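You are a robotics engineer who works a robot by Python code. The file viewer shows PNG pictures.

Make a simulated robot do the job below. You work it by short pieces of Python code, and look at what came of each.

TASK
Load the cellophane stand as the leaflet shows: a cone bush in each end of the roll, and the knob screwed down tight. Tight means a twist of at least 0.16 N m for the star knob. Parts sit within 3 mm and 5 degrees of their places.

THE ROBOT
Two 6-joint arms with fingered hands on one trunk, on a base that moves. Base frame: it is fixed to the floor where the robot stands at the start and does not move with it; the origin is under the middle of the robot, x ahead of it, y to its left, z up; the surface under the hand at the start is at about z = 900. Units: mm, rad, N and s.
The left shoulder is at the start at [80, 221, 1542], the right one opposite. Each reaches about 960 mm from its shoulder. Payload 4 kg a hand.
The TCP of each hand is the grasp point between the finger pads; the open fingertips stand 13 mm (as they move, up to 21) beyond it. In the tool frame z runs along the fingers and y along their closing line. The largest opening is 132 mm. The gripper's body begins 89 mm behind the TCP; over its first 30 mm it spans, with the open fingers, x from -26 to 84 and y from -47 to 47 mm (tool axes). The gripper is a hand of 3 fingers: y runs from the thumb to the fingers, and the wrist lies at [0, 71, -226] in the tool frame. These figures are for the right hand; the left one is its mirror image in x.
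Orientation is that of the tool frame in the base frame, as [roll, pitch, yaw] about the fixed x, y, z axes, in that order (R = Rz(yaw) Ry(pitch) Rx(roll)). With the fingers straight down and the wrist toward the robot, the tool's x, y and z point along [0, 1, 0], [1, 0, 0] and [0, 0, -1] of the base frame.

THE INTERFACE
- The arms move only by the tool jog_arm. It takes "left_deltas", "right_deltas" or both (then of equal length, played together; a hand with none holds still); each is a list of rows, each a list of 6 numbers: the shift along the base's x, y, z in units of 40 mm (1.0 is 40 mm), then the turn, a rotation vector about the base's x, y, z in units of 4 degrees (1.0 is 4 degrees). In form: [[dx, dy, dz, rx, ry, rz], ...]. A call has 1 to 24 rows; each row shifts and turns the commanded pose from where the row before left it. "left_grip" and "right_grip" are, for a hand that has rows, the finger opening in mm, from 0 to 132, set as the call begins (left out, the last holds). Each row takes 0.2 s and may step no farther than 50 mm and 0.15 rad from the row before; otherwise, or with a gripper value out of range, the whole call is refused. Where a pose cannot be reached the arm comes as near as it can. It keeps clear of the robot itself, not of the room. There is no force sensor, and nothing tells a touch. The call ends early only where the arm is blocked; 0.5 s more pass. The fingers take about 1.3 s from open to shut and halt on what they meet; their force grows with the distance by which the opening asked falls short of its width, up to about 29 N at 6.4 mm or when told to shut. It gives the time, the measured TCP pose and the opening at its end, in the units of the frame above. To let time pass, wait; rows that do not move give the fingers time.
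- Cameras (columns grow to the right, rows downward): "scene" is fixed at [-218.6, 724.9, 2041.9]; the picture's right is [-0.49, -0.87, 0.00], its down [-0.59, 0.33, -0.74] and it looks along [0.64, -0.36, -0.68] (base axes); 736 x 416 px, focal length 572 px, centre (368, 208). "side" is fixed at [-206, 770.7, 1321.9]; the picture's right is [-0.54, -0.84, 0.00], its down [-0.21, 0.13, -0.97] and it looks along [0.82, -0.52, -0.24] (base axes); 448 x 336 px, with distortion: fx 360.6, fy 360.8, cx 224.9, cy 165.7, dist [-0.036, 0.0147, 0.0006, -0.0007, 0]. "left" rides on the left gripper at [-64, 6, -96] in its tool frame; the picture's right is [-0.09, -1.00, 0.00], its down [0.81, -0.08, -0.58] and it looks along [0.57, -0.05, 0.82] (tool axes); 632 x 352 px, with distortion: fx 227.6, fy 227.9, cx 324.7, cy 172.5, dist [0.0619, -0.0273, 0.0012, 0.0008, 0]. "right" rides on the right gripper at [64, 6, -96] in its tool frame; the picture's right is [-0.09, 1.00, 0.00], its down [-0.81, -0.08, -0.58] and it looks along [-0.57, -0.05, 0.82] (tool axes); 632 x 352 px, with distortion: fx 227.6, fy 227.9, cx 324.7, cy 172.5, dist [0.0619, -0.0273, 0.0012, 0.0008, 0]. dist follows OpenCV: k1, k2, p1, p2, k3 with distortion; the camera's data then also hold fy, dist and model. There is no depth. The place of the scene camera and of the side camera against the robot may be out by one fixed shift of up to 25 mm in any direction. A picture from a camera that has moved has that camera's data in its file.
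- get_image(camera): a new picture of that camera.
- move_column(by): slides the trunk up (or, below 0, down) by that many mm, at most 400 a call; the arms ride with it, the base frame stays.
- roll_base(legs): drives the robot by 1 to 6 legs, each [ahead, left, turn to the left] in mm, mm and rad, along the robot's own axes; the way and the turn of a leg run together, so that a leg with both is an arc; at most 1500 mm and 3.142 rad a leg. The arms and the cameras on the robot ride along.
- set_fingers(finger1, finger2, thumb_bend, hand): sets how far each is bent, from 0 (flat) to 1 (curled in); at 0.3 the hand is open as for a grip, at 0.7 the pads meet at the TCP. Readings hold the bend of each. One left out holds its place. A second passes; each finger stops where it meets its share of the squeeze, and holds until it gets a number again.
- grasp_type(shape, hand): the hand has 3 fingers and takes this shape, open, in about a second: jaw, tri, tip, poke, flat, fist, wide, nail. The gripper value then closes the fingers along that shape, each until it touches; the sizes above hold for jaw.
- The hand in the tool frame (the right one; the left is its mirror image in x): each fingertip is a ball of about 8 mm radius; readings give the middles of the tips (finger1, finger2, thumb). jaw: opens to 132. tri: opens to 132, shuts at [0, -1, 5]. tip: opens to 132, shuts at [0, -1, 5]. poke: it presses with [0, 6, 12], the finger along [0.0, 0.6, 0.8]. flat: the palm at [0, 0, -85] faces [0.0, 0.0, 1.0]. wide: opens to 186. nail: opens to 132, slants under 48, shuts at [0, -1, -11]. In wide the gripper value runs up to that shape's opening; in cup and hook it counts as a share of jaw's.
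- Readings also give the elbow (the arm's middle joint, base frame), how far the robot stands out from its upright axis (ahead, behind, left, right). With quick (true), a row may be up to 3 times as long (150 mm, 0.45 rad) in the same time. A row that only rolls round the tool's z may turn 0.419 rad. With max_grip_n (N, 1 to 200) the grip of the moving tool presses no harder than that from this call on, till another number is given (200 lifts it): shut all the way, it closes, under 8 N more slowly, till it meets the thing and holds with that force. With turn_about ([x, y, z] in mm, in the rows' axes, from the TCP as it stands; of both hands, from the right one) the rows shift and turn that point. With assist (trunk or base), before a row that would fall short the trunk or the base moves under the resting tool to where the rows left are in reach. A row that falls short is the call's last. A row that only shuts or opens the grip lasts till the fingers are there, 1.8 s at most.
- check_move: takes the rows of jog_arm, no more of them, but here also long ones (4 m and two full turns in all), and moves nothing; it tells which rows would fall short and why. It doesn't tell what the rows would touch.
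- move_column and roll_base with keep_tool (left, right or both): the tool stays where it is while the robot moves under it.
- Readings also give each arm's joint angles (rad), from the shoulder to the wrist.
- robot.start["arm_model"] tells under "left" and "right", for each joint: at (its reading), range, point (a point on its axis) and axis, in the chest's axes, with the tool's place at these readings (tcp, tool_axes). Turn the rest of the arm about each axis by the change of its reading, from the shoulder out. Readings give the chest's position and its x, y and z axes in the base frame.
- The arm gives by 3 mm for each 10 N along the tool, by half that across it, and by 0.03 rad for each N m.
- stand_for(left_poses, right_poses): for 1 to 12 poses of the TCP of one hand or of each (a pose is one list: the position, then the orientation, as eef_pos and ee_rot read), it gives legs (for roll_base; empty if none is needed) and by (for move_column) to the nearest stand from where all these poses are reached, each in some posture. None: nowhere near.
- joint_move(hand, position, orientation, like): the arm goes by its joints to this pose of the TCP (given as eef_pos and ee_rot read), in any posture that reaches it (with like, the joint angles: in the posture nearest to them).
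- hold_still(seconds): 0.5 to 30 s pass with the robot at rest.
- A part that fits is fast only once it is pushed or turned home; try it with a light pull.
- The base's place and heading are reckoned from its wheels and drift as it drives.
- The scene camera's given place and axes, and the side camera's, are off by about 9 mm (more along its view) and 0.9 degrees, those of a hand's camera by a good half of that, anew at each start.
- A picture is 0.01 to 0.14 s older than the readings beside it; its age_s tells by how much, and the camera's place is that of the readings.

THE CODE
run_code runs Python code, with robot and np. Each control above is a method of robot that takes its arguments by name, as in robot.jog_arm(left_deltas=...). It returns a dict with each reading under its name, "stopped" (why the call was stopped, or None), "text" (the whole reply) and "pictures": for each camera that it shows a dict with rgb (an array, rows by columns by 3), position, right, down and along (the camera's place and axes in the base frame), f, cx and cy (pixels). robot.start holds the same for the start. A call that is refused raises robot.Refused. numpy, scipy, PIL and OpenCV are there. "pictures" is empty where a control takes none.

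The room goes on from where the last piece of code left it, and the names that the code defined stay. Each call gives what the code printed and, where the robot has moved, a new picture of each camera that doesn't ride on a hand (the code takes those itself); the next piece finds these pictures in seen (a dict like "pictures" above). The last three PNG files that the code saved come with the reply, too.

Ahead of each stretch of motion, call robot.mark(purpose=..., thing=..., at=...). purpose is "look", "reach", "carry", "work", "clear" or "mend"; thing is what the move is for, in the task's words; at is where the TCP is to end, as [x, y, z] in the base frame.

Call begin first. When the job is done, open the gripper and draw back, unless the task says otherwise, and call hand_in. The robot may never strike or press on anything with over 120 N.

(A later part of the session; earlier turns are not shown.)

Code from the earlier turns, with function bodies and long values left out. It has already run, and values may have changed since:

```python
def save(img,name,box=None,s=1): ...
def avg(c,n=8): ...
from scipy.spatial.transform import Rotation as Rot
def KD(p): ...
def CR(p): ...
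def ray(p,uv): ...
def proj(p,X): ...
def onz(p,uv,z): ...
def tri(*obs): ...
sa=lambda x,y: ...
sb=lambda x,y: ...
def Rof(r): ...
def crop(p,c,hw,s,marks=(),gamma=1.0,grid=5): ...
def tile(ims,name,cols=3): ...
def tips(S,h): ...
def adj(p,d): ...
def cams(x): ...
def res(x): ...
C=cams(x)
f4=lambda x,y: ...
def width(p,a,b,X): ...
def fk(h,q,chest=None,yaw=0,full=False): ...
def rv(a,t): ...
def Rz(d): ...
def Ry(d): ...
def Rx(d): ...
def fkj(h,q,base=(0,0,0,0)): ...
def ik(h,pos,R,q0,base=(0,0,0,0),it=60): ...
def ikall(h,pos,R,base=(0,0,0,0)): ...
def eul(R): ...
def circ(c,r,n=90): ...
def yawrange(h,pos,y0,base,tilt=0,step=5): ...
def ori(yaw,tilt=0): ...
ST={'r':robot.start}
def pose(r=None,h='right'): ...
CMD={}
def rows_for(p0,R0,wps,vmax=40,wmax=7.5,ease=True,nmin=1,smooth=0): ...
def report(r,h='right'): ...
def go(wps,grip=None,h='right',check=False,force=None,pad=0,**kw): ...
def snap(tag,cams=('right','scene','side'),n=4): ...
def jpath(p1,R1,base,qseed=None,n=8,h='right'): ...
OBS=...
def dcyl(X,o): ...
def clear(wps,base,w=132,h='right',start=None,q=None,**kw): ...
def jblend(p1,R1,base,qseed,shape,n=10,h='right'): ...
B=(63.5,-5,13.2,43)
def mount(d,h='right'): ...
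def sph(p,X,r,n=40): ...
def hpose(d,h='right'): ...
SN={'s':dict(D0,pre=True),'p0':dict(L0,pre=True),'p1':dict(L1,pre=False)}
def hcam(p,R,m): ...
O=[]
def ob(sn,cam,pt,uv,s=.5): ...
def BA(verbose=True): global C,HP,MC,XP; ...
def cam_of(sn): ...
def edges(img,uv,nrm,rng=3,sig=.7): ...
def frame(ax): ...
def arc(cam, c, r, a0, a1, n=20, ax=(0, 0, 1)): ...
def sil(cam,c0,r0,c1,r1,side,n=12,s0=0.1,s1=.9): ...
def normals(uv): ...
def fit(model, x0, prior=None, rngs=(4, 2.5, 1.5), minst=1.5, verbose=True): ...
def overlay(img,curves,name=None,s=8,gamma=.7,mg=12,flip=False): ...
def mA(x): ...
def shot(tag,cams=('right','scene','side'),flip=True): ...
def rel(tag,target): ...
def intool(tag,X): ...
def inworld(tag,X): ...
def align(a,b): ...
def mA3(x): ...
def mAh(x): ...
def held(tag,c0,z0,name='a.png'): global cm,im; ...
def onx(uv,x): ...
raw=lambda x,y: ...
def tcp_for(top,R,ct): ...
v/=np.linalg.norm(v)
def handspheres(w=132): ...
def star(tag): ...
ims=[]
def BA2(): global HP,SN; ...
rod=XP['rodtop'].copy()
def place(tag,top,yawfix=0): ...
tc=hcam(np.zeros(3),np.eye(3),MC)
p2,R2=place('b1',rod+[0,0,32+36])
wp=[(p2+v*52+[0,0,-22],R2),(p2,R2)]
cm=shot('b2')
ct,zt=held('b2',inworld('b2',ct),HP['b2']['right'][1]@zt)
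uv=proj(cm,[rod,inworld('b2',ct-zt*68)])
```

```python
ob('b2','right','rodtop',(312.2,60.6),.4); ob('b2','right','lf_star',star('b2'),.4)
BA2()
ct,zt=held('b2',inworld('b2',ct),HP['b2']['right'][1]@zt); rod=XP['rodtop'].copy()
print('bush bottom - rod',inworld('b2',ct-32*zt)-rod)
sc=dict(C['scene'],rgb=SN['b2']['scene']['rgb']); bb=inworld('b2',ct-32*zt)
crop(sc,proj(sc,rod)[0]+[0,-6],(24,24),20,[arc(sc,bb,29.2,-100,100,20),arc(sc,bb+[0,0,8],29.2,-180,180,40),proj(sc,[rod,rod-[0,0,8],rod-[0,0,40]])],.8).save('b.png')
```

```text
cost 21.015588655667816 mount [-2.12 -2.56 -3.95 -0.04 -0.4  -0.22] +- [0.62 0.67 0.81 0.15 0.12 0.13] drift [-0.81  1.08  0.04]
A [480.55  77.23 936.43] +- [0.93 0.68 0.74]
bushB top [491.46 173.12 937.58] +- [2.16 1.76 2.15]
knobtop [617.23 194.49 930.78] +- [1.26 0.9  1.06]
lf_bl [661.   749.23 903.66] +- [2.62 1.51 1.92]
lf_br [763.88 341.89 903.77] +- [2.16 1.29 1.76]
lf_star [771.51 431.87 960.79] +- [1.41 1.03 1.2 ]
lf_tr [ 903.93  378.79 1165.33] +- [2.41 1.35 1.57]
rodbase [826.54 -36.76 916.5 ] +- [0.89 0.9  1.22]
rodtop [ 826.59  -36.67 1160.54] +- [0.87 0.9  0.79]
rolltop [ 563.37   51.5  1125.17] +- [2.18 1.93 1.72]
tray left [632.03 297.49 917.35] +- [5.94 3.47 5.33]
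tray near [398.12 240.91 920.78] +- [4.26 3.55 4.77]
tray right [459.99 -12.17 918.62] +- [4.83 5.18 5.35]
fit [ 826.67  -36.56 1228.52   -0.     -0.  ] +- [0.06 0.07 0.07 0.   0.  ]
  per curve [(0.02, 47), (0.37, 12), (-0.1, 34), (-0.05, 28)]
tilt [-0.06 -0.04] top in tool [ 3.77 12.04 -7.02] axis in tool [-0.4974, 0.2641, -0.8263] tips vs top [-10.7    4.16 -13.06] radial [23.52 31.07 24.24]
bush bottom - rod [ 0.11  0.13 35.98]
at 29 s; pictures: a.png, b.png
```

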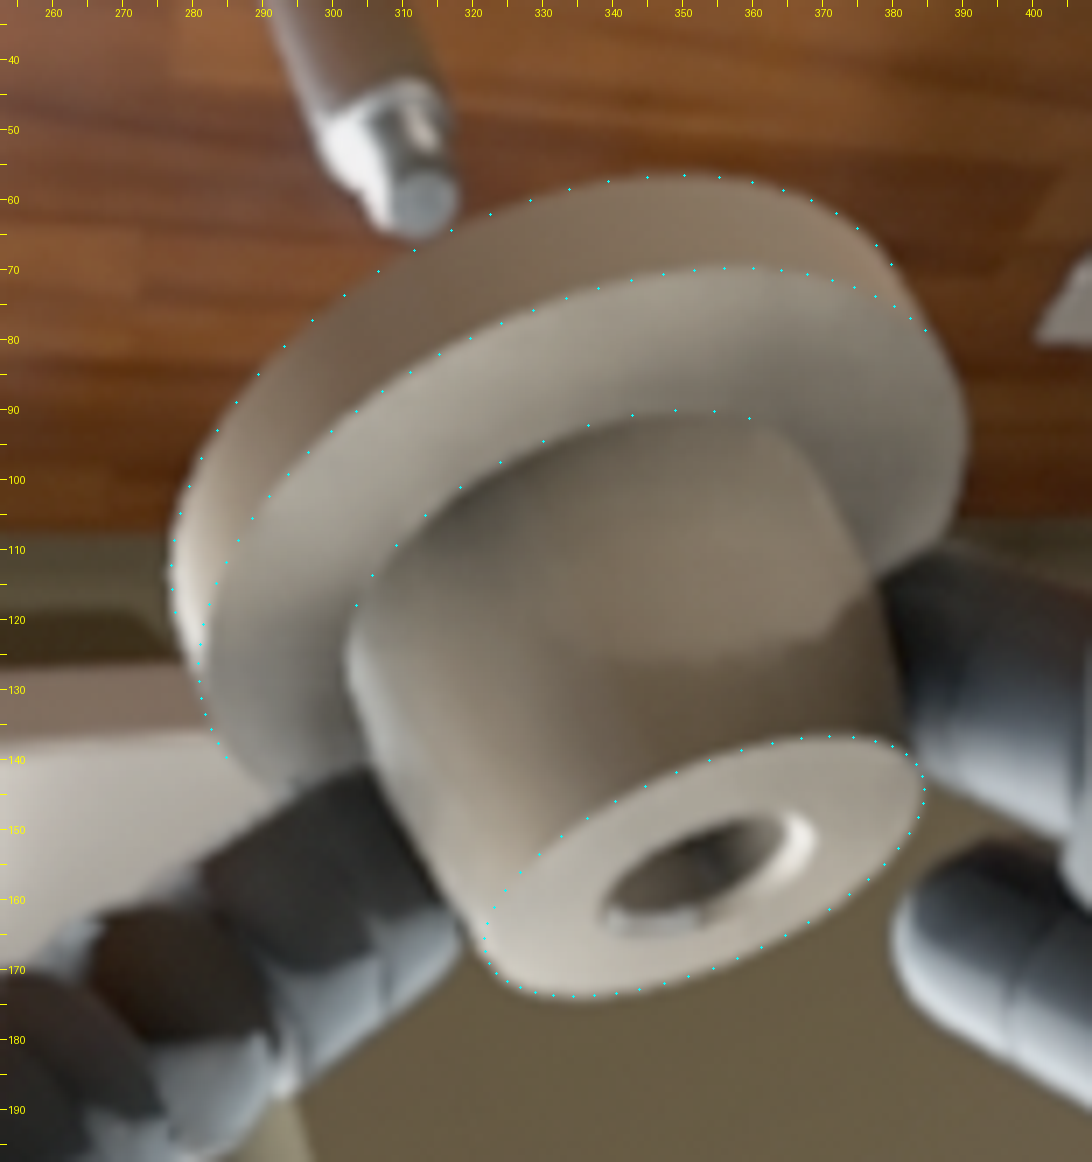

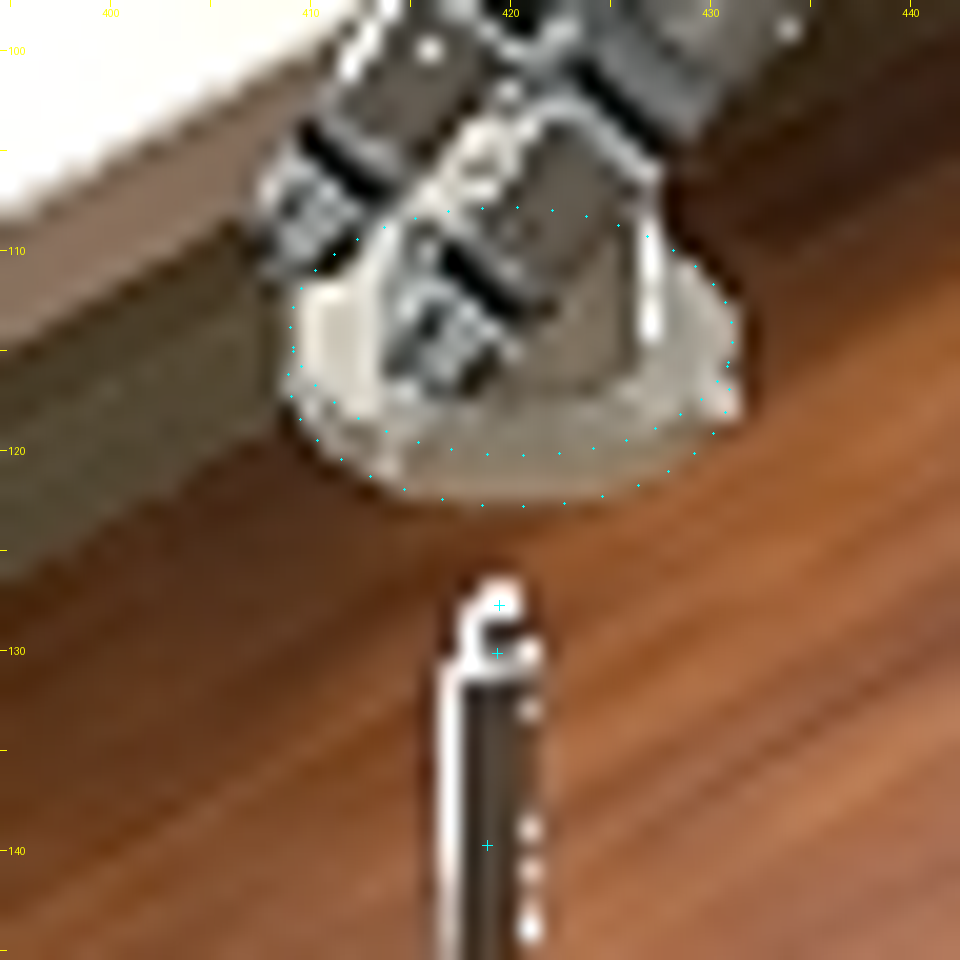

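```python
p,R=CMD['right']
rows=[[0,0,-d/40,0,0,0] for d in (8,12,10,6,4,4,4,4,4)]
def jog(rows,grip=None,force=None,h='right'):
    a={h+'_deltas':[list(map(float,x)) for x in rows]}
    if grip is not None: a[h+'_grip']=grip
    if force is not None: a['max_grip_n']=force
    r=robot.jog_arm(**a); ST['r']=r; p,R=CMD[h]
    for x in rows: p=p+np.array(x[:3])*40; R=Rot.from_rotvec(np.radians(np.array(x[3:])*4)).as_matrix()@R
    CMD[h]=(p,R); report(r,h)
    if r['stopped'] or 'short' in r['text']: print(r['text'])
    return r
r=jog(rows)
cm=shot('b3')
ct3,zt3=held('b3',inworld('b3',ct),HP['b3']['right'][1]@zt); print(ct3-ct)
```

```text
t 31.5 stopped None pos [ 839.2  -42.2 1163.8] err [ 1.24  0.54 -1.14] rot [-0.08  0.26 -0.24] w 31.1 q [0.044, 0.51, 0.0, 1.454, -0.229, -1.363, -1.796] chest [71.0, -3.1, 1584.6]
best pose [ 839.13  -41.74 1163.94] vs cmd [ 1.17  1.   -1.  ] [-0.07  0.19 -0.21] fk [-1.27  0.55  0.29]
tips [[12.0, 32.0, 8.3], [-11.8, 36.4, 5.1], [0.6, -13.6, 2.5]] [0.55, 0.53, 0.65]
fit [ 827.12  -37.54 1170.96   -0.01   -0.01] +- [0.06 0.07 0.06 0.   0.  ]
  per curve [(0.05, 46), (0.33, 12), (-0.06, 36), (-0.06, 30)]
tilt [-0.66 -0.51] top in tool [ 3.97 12.1  -7.  ] axis in tool [-0.4845, 0.2645, -0.8338] tips vs top [-11.38   3.98 -13.09] radial [23.76 31.13 24.31]
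[0.19 0.07 0.02]
at 32 s; pictures: scene, side, r.png, a.png
```

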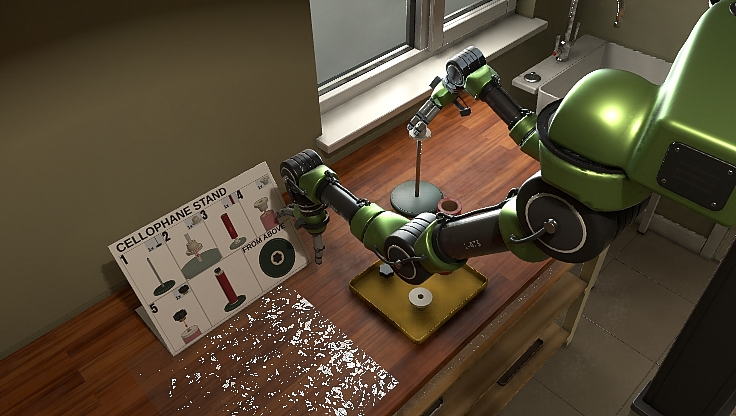

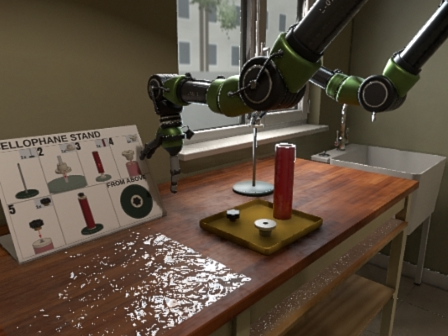

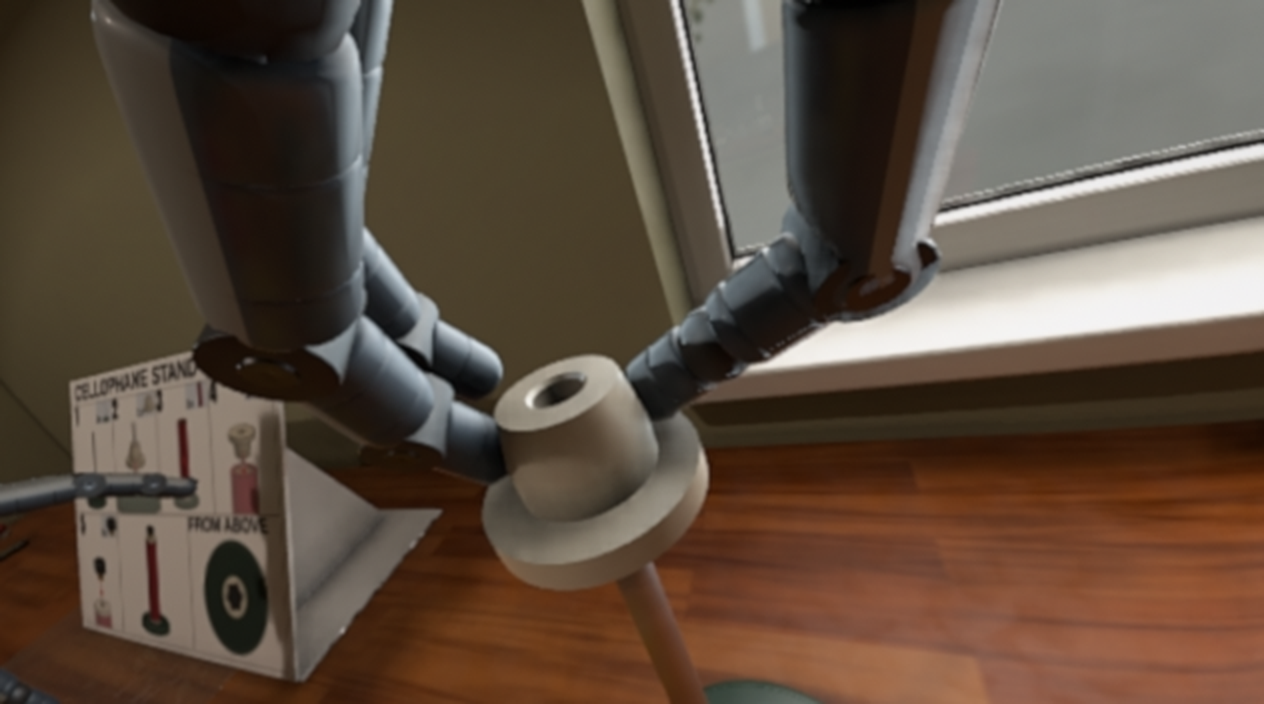

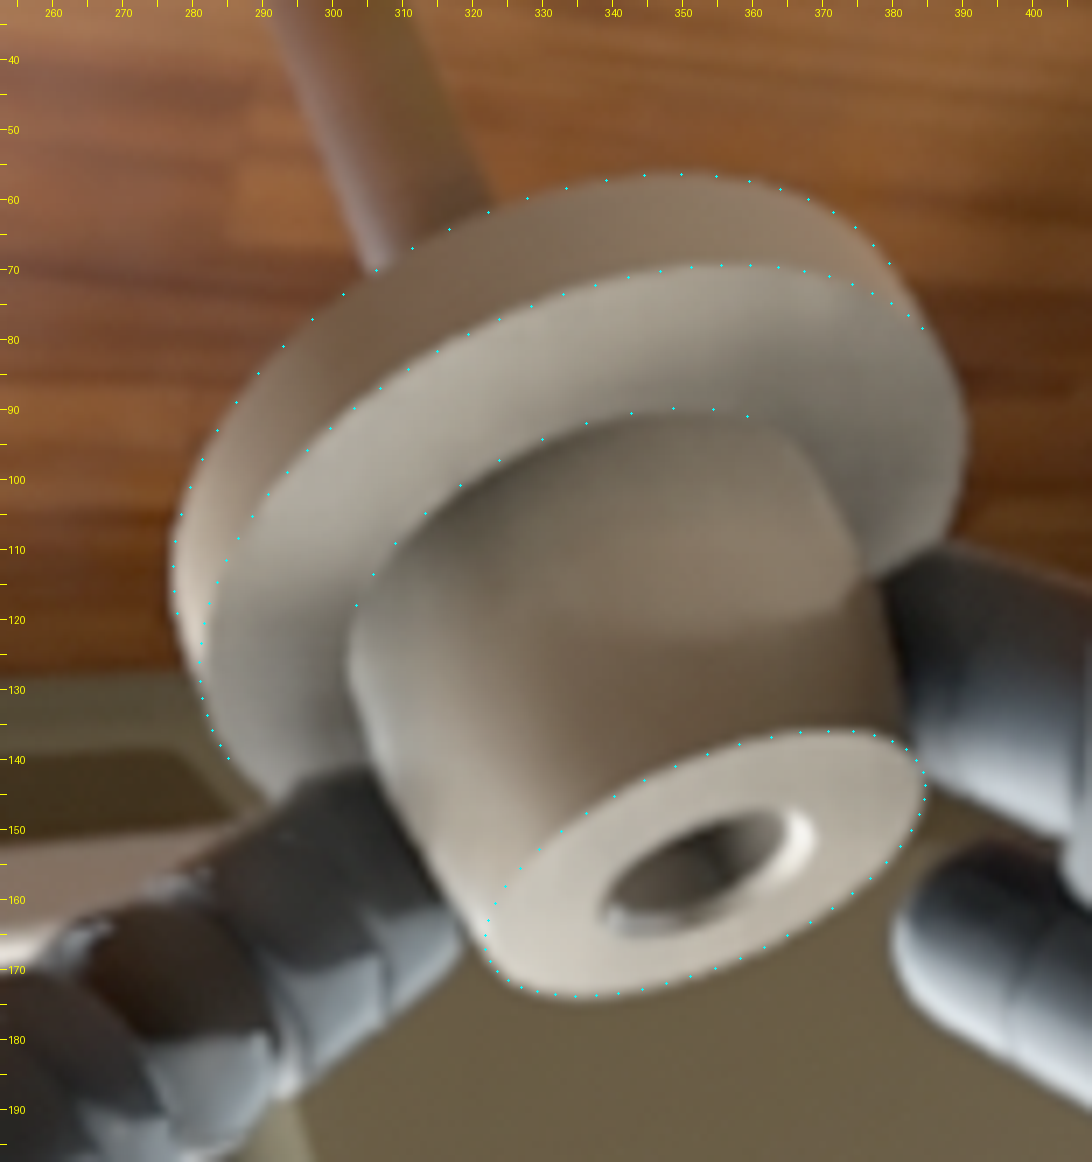

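```python
r=jog([[0,0,-d/40,0,0,0] for d in (6,10,14,16,18,18,18,18,18,18,18,16,12,8,4)])
cm=shot('b4')
ct4,zt4=held('b4',inworld('b4',ct),HP['b4']['right'][1]@zt); print(ct4-ct)
im=cm['rgb']; rb=XP['rodbase']
overlay(im,[arc(cm,rb,79,-180,180,90),arc(cm,rb,29.2,-90,90,30),sil(cm,rb+[0,0,50],6,rb+[0,0,110],6,1),sil(cm,rb+[0,0,50],6,rb+[0,0,110],6,-1)],'b.png',4,flip=True)
```

```text
t 35.4 stopped None pos [838.8 -42.9 952.5] err [ 0.84 -0.16 -0.44] rot [-0.14  0.16 -0.24] w 31.1 q [0.045, 0.548, 0.0, 0.759, -0.337, -0.73, -1.588] chest [70.9, -3.1, 1584.6]
best pose [839.48 -42.22 952.62] vs cmd [ 1.52  0.52 -0.33] [-0.09  0.13 -0.24] fk [ 0.04  0.52 -1.15]
tips [[12.0, 32.0, 8.3], [-11.8, 36.4, 5.1], [0.3, -12.2, 0.3]] [0.55, 0.53, 0.66]
fit [826.99 -37.52 959.69  -0.01   0.  ] +- [0.07 0.08 0.08 0.   0.  ]
  per curve [(0.17, 44), (0.29, 12), (-0.11, 38), (-0.01, 30)]
tilt [-0.52  0.09] top in tool [ 4.08 12.77 -6.94] axis in tool [-0.4913, 0.2704, -0.828] tips vs top [-11.31   4.22 -10.89] radial [23.17 30.63 23.91]
[0.31 0.73 0.08]
at 35 s; pictures: scene, side, r.png, a.png, b.png
```

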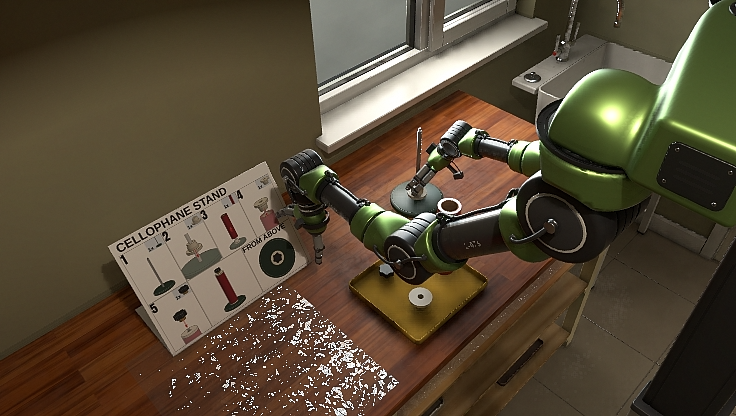

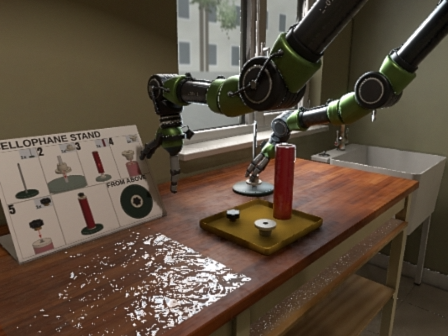

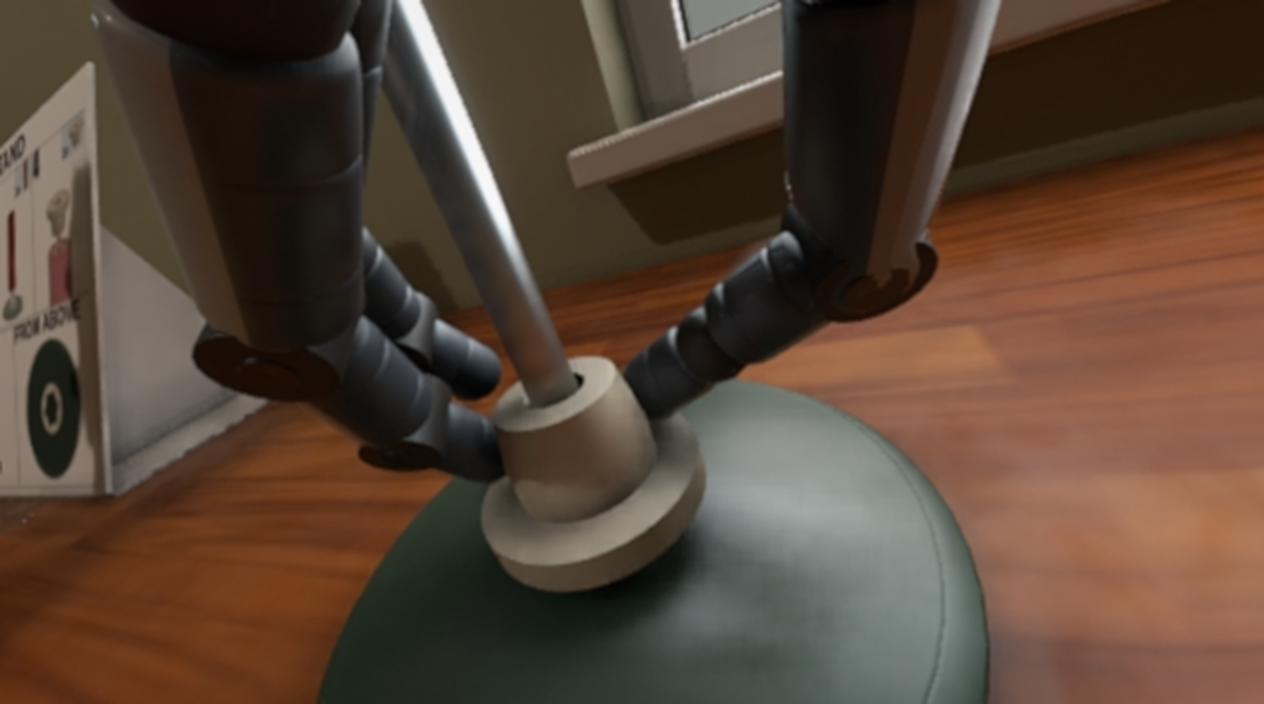

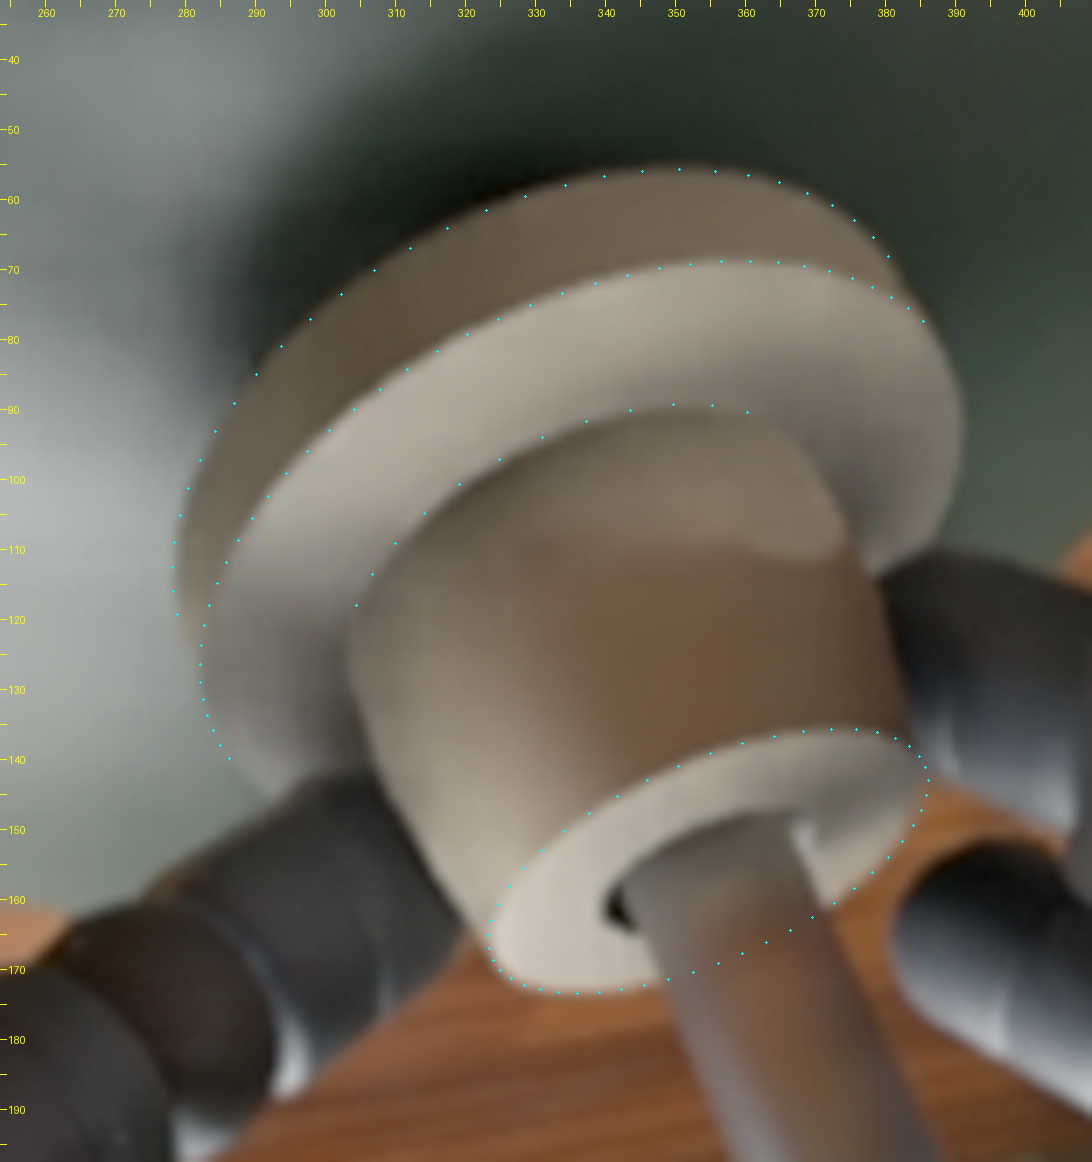

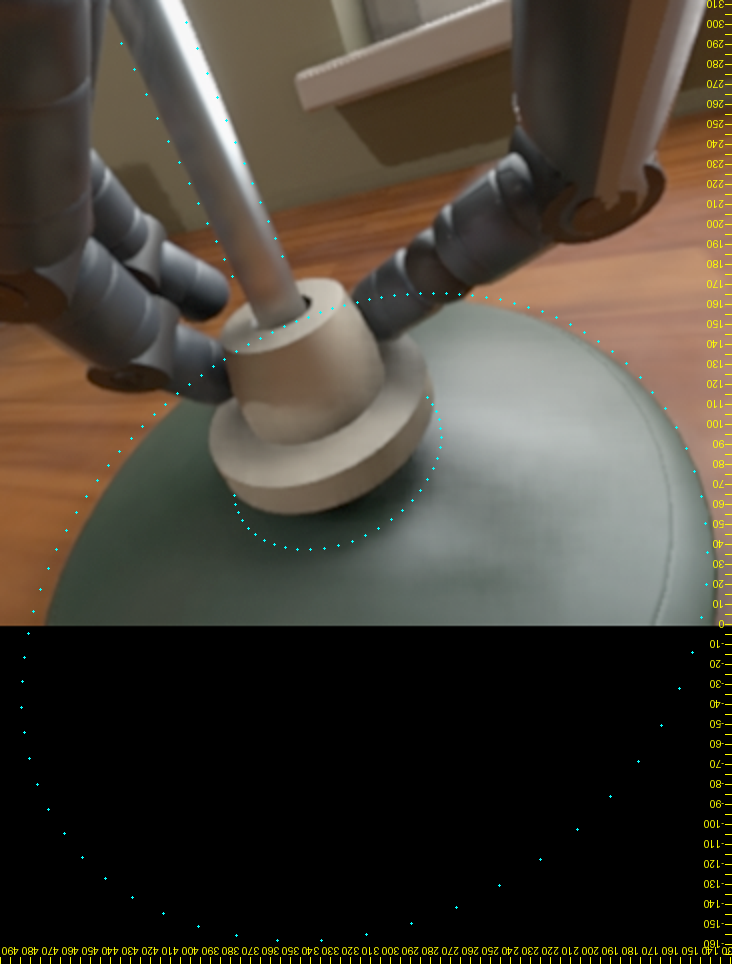

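```python
r=jog([[0,0,-d/40,0,0,0] for d in (4,4,2.5,1.7)])
cm=shot('b5',('right',))
ct5,zt5=held('b5',inworld('b5',ct4),HP['b5']['right'][1]@zt4); print(ct5-ct4)
```

```text
t 36.6 stopped None pos [839.7 -41.8 941.1] err [1.74 0.94 0.36] rot [-0.05  0.21 -0.07] w 30.8 q [0.044, 0.572, 0.0, 0.684, -0.358, -0.681, -1.56] chest [71.0, -3.1, 1584.6]
best pose [839.89 -41.55 941.81] vs cmd [1.94 1.2  1.07] [-0.01  0.13 -0.11] fk [0.45 1.25 0.58]
tips [[12.0, 32.0, 8.3], [-11.8, 36.4, 5.1], [0.3, -12.2, 0.3]] [0.55, 0.53, 0.66]
fit [827.42 -36.85 948.85  -0.01   0.  ] +- [0.07 0.08 0.08 0.   0.  ]
  per curve [(0.15, 44), (0.27, 12), (-0.19, 38), (0.05, 27)]
tilt [-0.52  0.2 ] top in tool [ 4.08 12.77 -6.88] axis in tool [-0.4927, 0.2729, -0.8263] tips vs top [-11.2    4.37 -10.89] radial [23.18 30.58 23.89]
[-0.    0.    0.06]
at 37 s; pictures: scene, side, r.png, a.png
```

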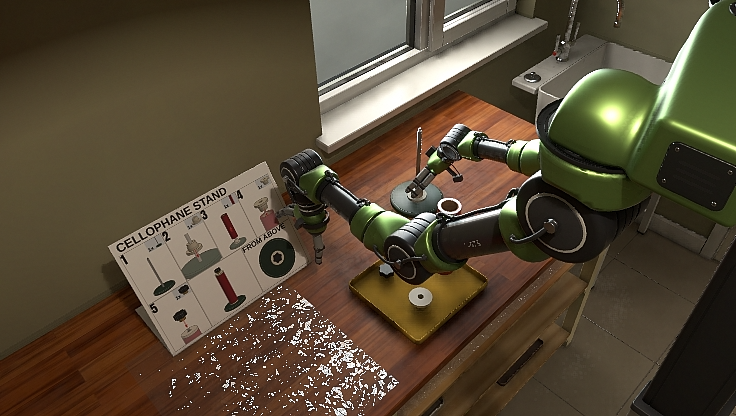

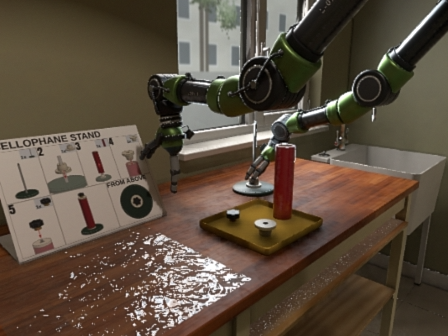

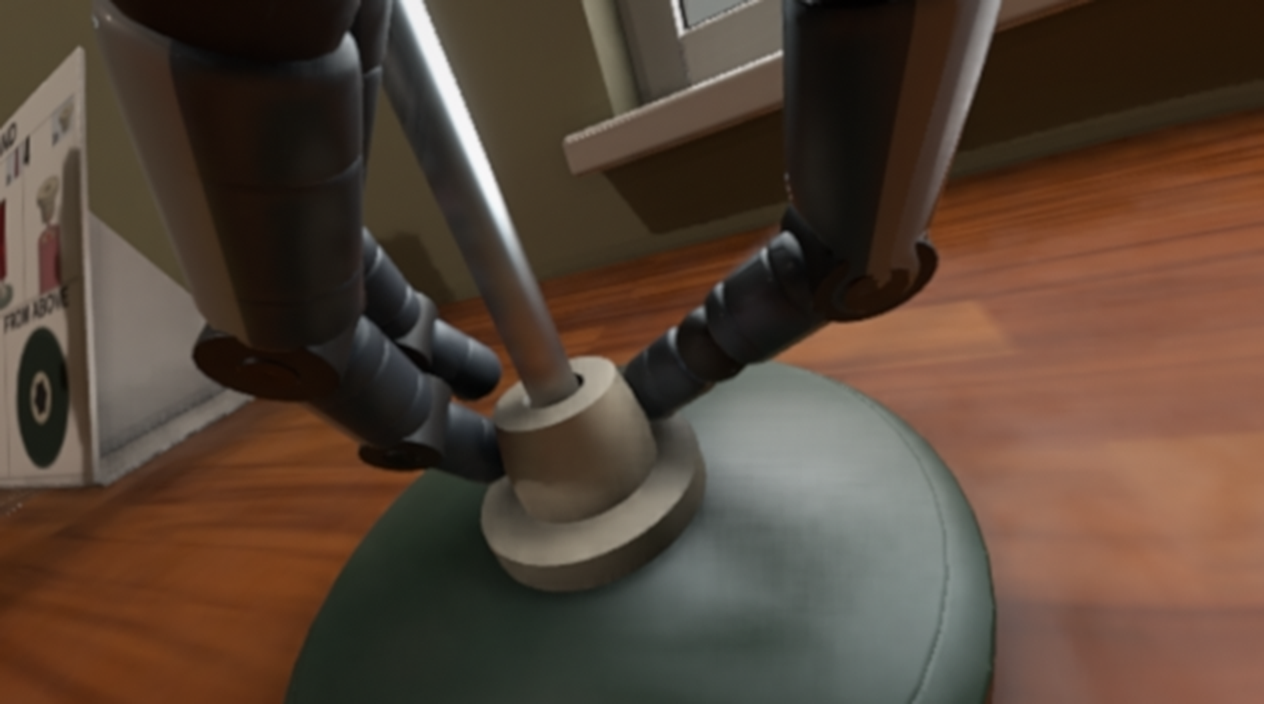

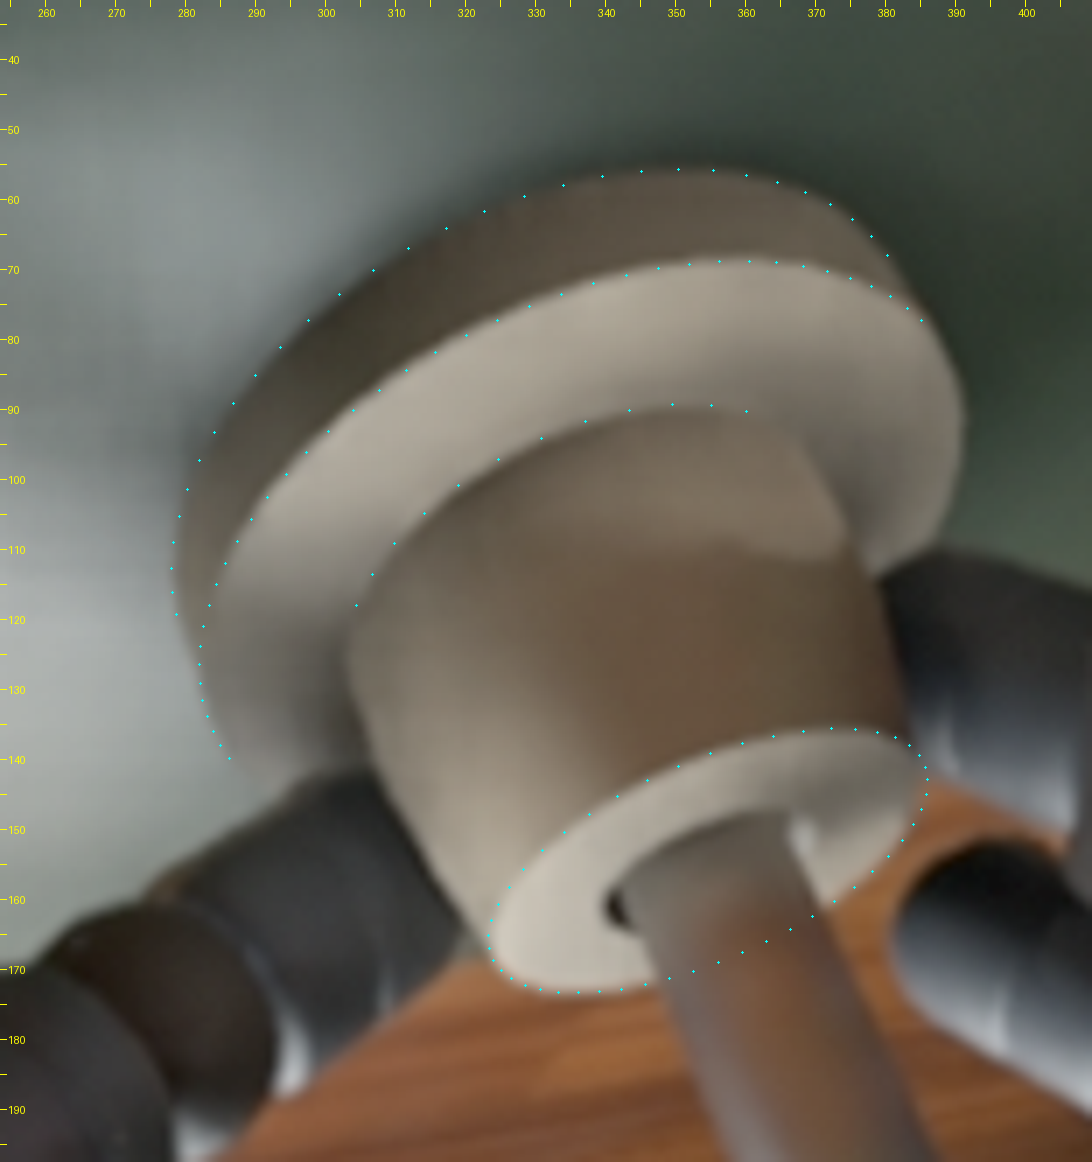

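```python
robot.mark(purpose='work',thing='lower cone bush',at=(CMD['right'][0]-[0,0,1.5]).tolist())
r=jog([[0,0,-1.5/40,0,0,0]])
cm=shot('b6',('right',)); ct6,zt6=held('b6',inworld('b6',ct5),HP['b6']['right'][1]@zt5); print(ct6-ct5)
robot.mark(purpose='clear',thing='lower cone bush',at=(CMD['right'][0]+v*55+[0,0,45]).tolist())
r=jog([[0,0,0,0,0,0]],grip=64)
cm=shot('b7',('right',)); ct7,zt7=held('b7',inworld('b7',ct6),HP['b7']['right'][1]@zt6); print(HP['b7']['right'][1]@(ct7-ct6))
EXTRA=[]; OBS['rod']=(rod[:2],6,901,1161); OBS['cone']=(rod[:2],18,901,948)
RV=ori(160); pr=XP['rolltop'].copy()
p,R=CMD['right']
wp=[(p+v*30+[0,0,30],R),(p+v*80+[0,0,95],R),([680,-60,1150],ori(145,12)),(pr+[0,0,62],RV)]
clear(wp,B,75,smooth=1); go(wp,check=True,smooth=1)
```

```text
t 37.1 stopped None pos [840.2 -42.  940.5] err [2.24 0.74 1.26] rot [-0.05  0.21 -0.07] w 31.2 q [0.045, 0.579, 0.0, 0.668, -0.36, -0.672, -1.559] chest [70.3, -2.9, 1584.7]
best pose [840.86 -41.41 940.57] vs cmd [2.9  1.34 1.33] [ 0.    0.14 -0.13] fk [1.14 0.96 0.87]
tips [[12.0, 32.0, 8.3], [-11.8, 36.4, 5.1], [0.3, -12.2, 0.3]] [0.55, 0.53, 0.66]
fit [828.48 -36.66 948.12   0.    -0.  ] +- [0.07 0.08 0.08 0.   0.  ]
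  per curve [(0.15, 43), (0.29, 12), (-0.2, 38), (0.08, 30)]
tilt [ 0.17 -0.1 ] top in tool [ 3.74 12.89 -7.26] axis in tool [-0.4996, 0.2622, -0.8256] tips vs top [-11.96   3.73 -11.1 ] radial [23.07 30.55 23.98]
[-0.34  0.12 -0.38]
t 38.7 stopped None pos [839.6 -41.5 941.7] err [1.64 1.24 2.46] rot [-0.4  -0.18 -0.18] w 64.5 q [0.044, 0.576, 0.0, 0.675, -0.37, -0.675, -1.552] chest [69.0, -2.3, 1585.3]
best pose [839.8  -41.51 942.15] vs cmd [1.84 1.24 2.9 ] [-0.35 -0.21 -0.2 ] fk [1.66 0.1  1.5 ]
tips [[11.6, 39.2, 4.9], [-12.2, 40.8, 4.4], [-0.5, -40.8, 3.6]] [0.51, 0.5, 0.5]
fit [827.91 -37.13 948.5    0.    -0.  ] +- [0.07 0.08 0.08 0.   0.  ]
  per curve [(0.2, 44), (0.39, 12), (-0.2, 40), (0.12, 29)]
tilt [ 0.1  -0.25] top in tool [ 4.06 11.96 -6.42] axis in tool [-0.4998, 0.2525, -0.8285] tips vs top [ -6.27   6.45 -19.35] radial [29.79 34.22 50.31]
[ 0.53 -0.43 -1.09]
clearance {'roll': 40, 'rod': 7, 'stand': -1, 'B': 247, 'knob': 238, 'table': 14, 'cone': 9} unreached [] of 26 q end [-0.51  0.22  0.    2.03 -0.63 -1.83 -2.35]
13 rows every row is in reach
right fingertips at the last pose, as now bent (base frame): [[521.0, 54.0, 1182.0], [529.0, 77.0, 1182.0], [602.0, 38.0, 1183.0]]
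at 39 s; pictures: scene, side, r.png, a.png
```

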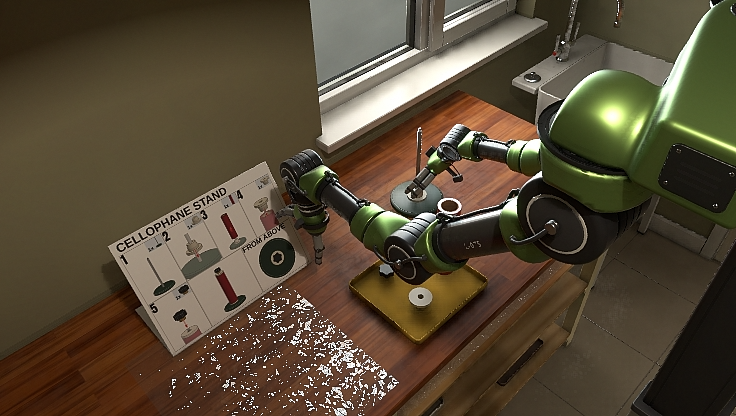

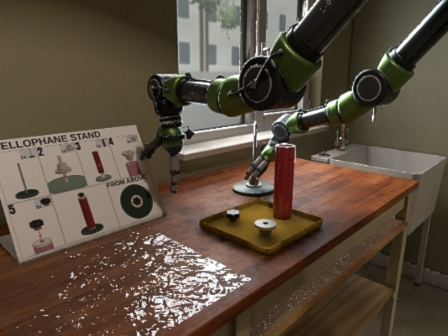

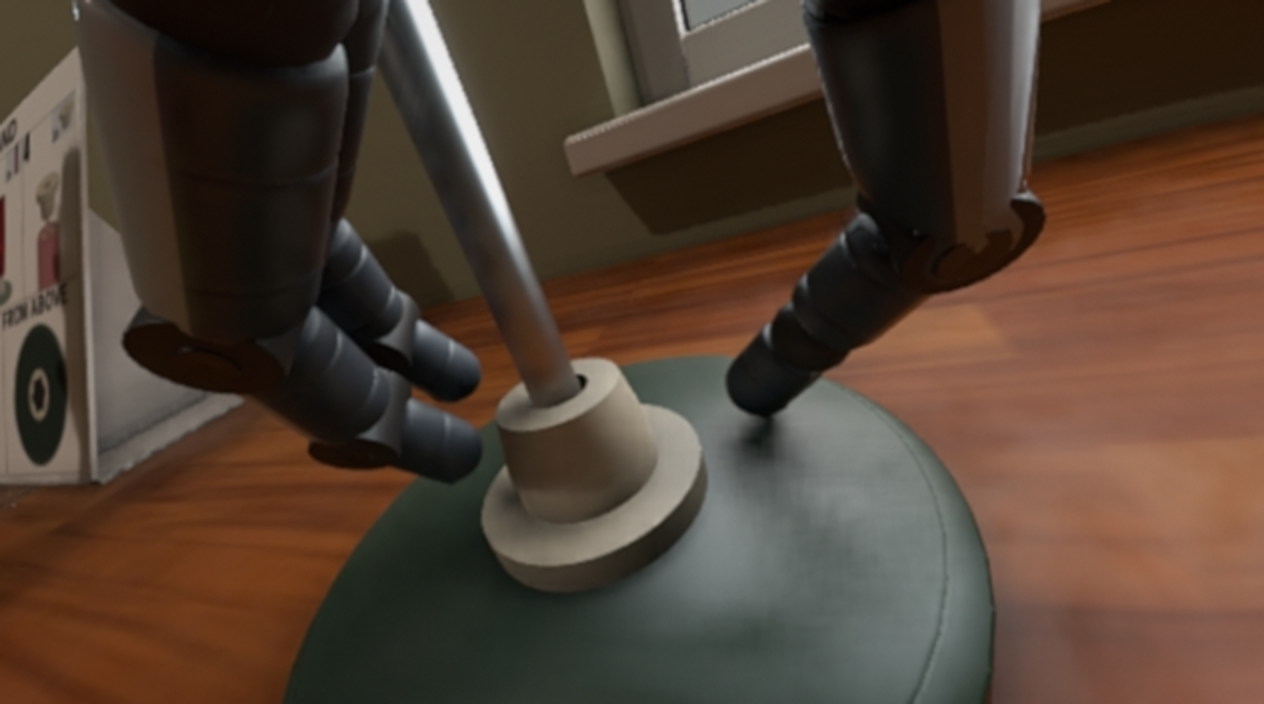

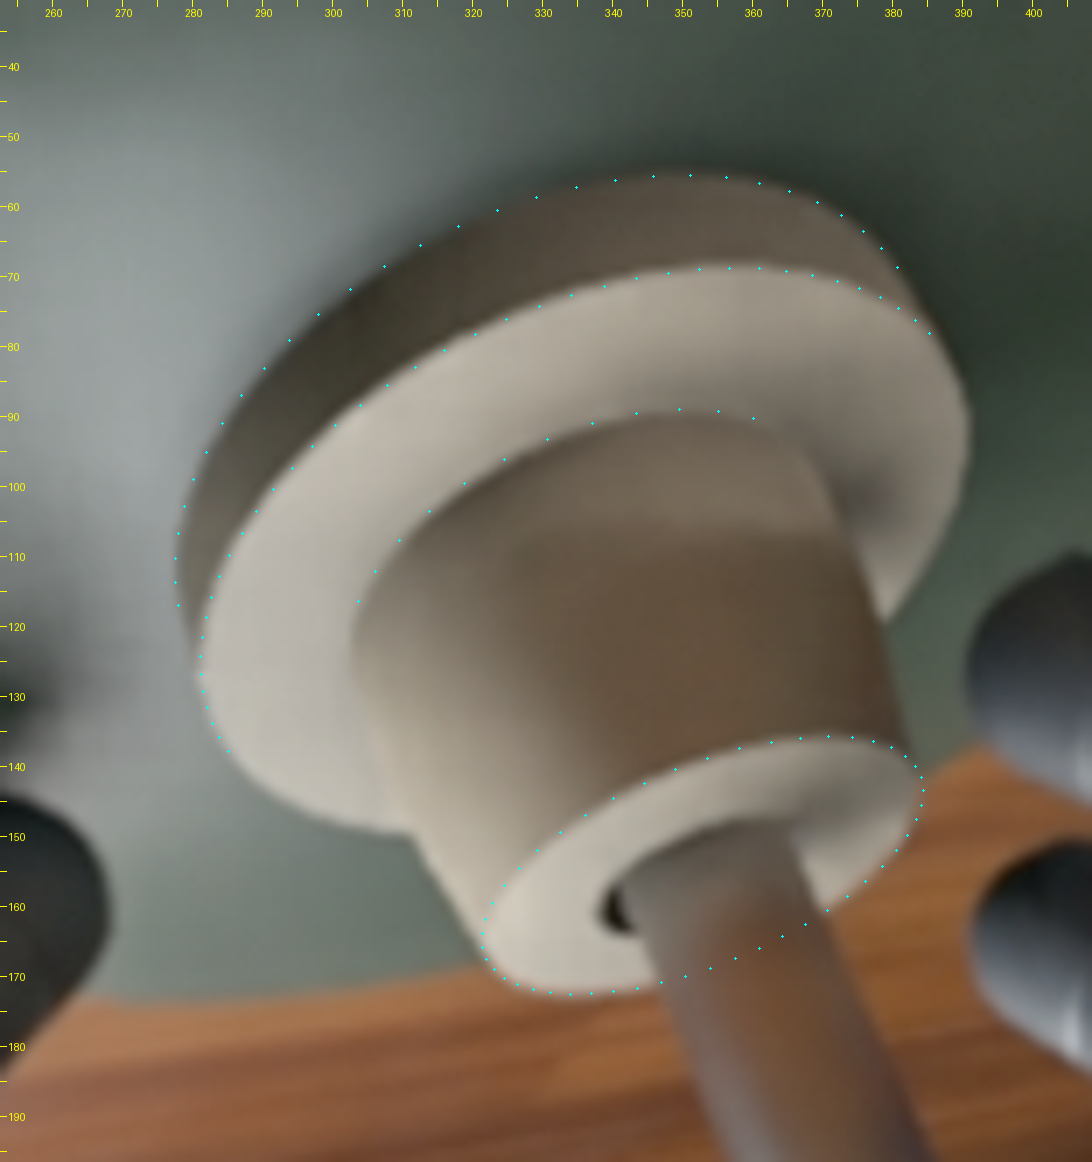

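```python
p,R=CMD['right']
wp=[(p+[0,0,16],R),(p+v*35+[0,0,42],R),(p+v*80+[0,0,100],R),([680,-60,1150],ori(145,12)),(pr+[0,0,55],RV)]
clear(wp,B,75,smooth=1)
robot.mark(purpose='clear',thing='lower cone bush',at=wp[2][0].tolist())
rows,pp_,rr=rows_for(p,R,wp,smooth=1,vmax=30); print(len(rows),pp_.round())
k=5
r=jog(rows[:k])
robot.mark(purpose='reach',thing='roll',at=(pr-[0,0,20]).tolist())
r=jog(rows[k:],grip=92)
cm=shot('c1',flip=False)
overlay(cm['rgb'],[arc(cm,pr,28.7,-180,180,60),arc(cm,pr,20,-180,180,40),arc(cm,[*pr[:2],905],28.7,-80,80,20)],'a.png',6)
```

```text
clearance {'roll': 36, 'rod': 7, 'stand': -1, 'B': 240, 'knob': 238, 'table': 14, 'cone': 9} unreached [] of 26 q end [-0.51  0.21  0.    2.03 -0.63 -1.81 -2.34]
17 [[ 838.  -43.  939.]
 [ 838.  -43.  955.]
 [ 824.  -59.  973.]
 [ 808.  -77.  992.]
 [ 797.  -94. 1015.]
 [ 784. -102. 1039.]
 [ 769. -100. 1062.]
 [ 750.  -94. 1086.]
 [ 730.  -86. 1110.]
 [ 710.  -76. 1130.]
 [ 689.  -65. 1145.]
 [ 669.  -53. 1155.]
 [ 649.  -38. 1162.]
 [ 628.  -20. 1169.]
 [ 608.    1. 1175.]
 [ 587.   24. 1179.]
 [ 571.   43. 1180.]
 [ 563.   51. 1180.]]
t 40.5 stopped None pos [ 783.  -101.6 1040.8] err [-1.39  0.2   2.16] rot [-0.14  0.16 -0.18] w 64.8 q [0.143, 0.281, 0.0, 1.435, -0.187, -1.101, -1.841] chest [70.8, -3.7, 1585.2]
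t 44.3 stopped None pos [ 561.8   52.1 1181. ] err [-1.57  0.6   0.83] rot [-0.42  0.19 -0.07] w 93.7 q [-0.517, 0.213, 0.0, 2.025, -0.634, -1.82, -2.339] chest [69.7, -3.7, 1584.7]
best pose [ 562.09   52.47 1181.27] vs cmd [-1.28  0.98  1.1 ] [-0.29  0.16 -0.12] fk [-1.58  0.5   0.44]
tips [[13.3, 53.1, 5.2], [-12.3, 54.5, 4.6], [-0.1, -54.9, 5.4]] [0.42, 0.42, 0.41]
at 44 s; pictures: scene, side, r.png, a.png
```

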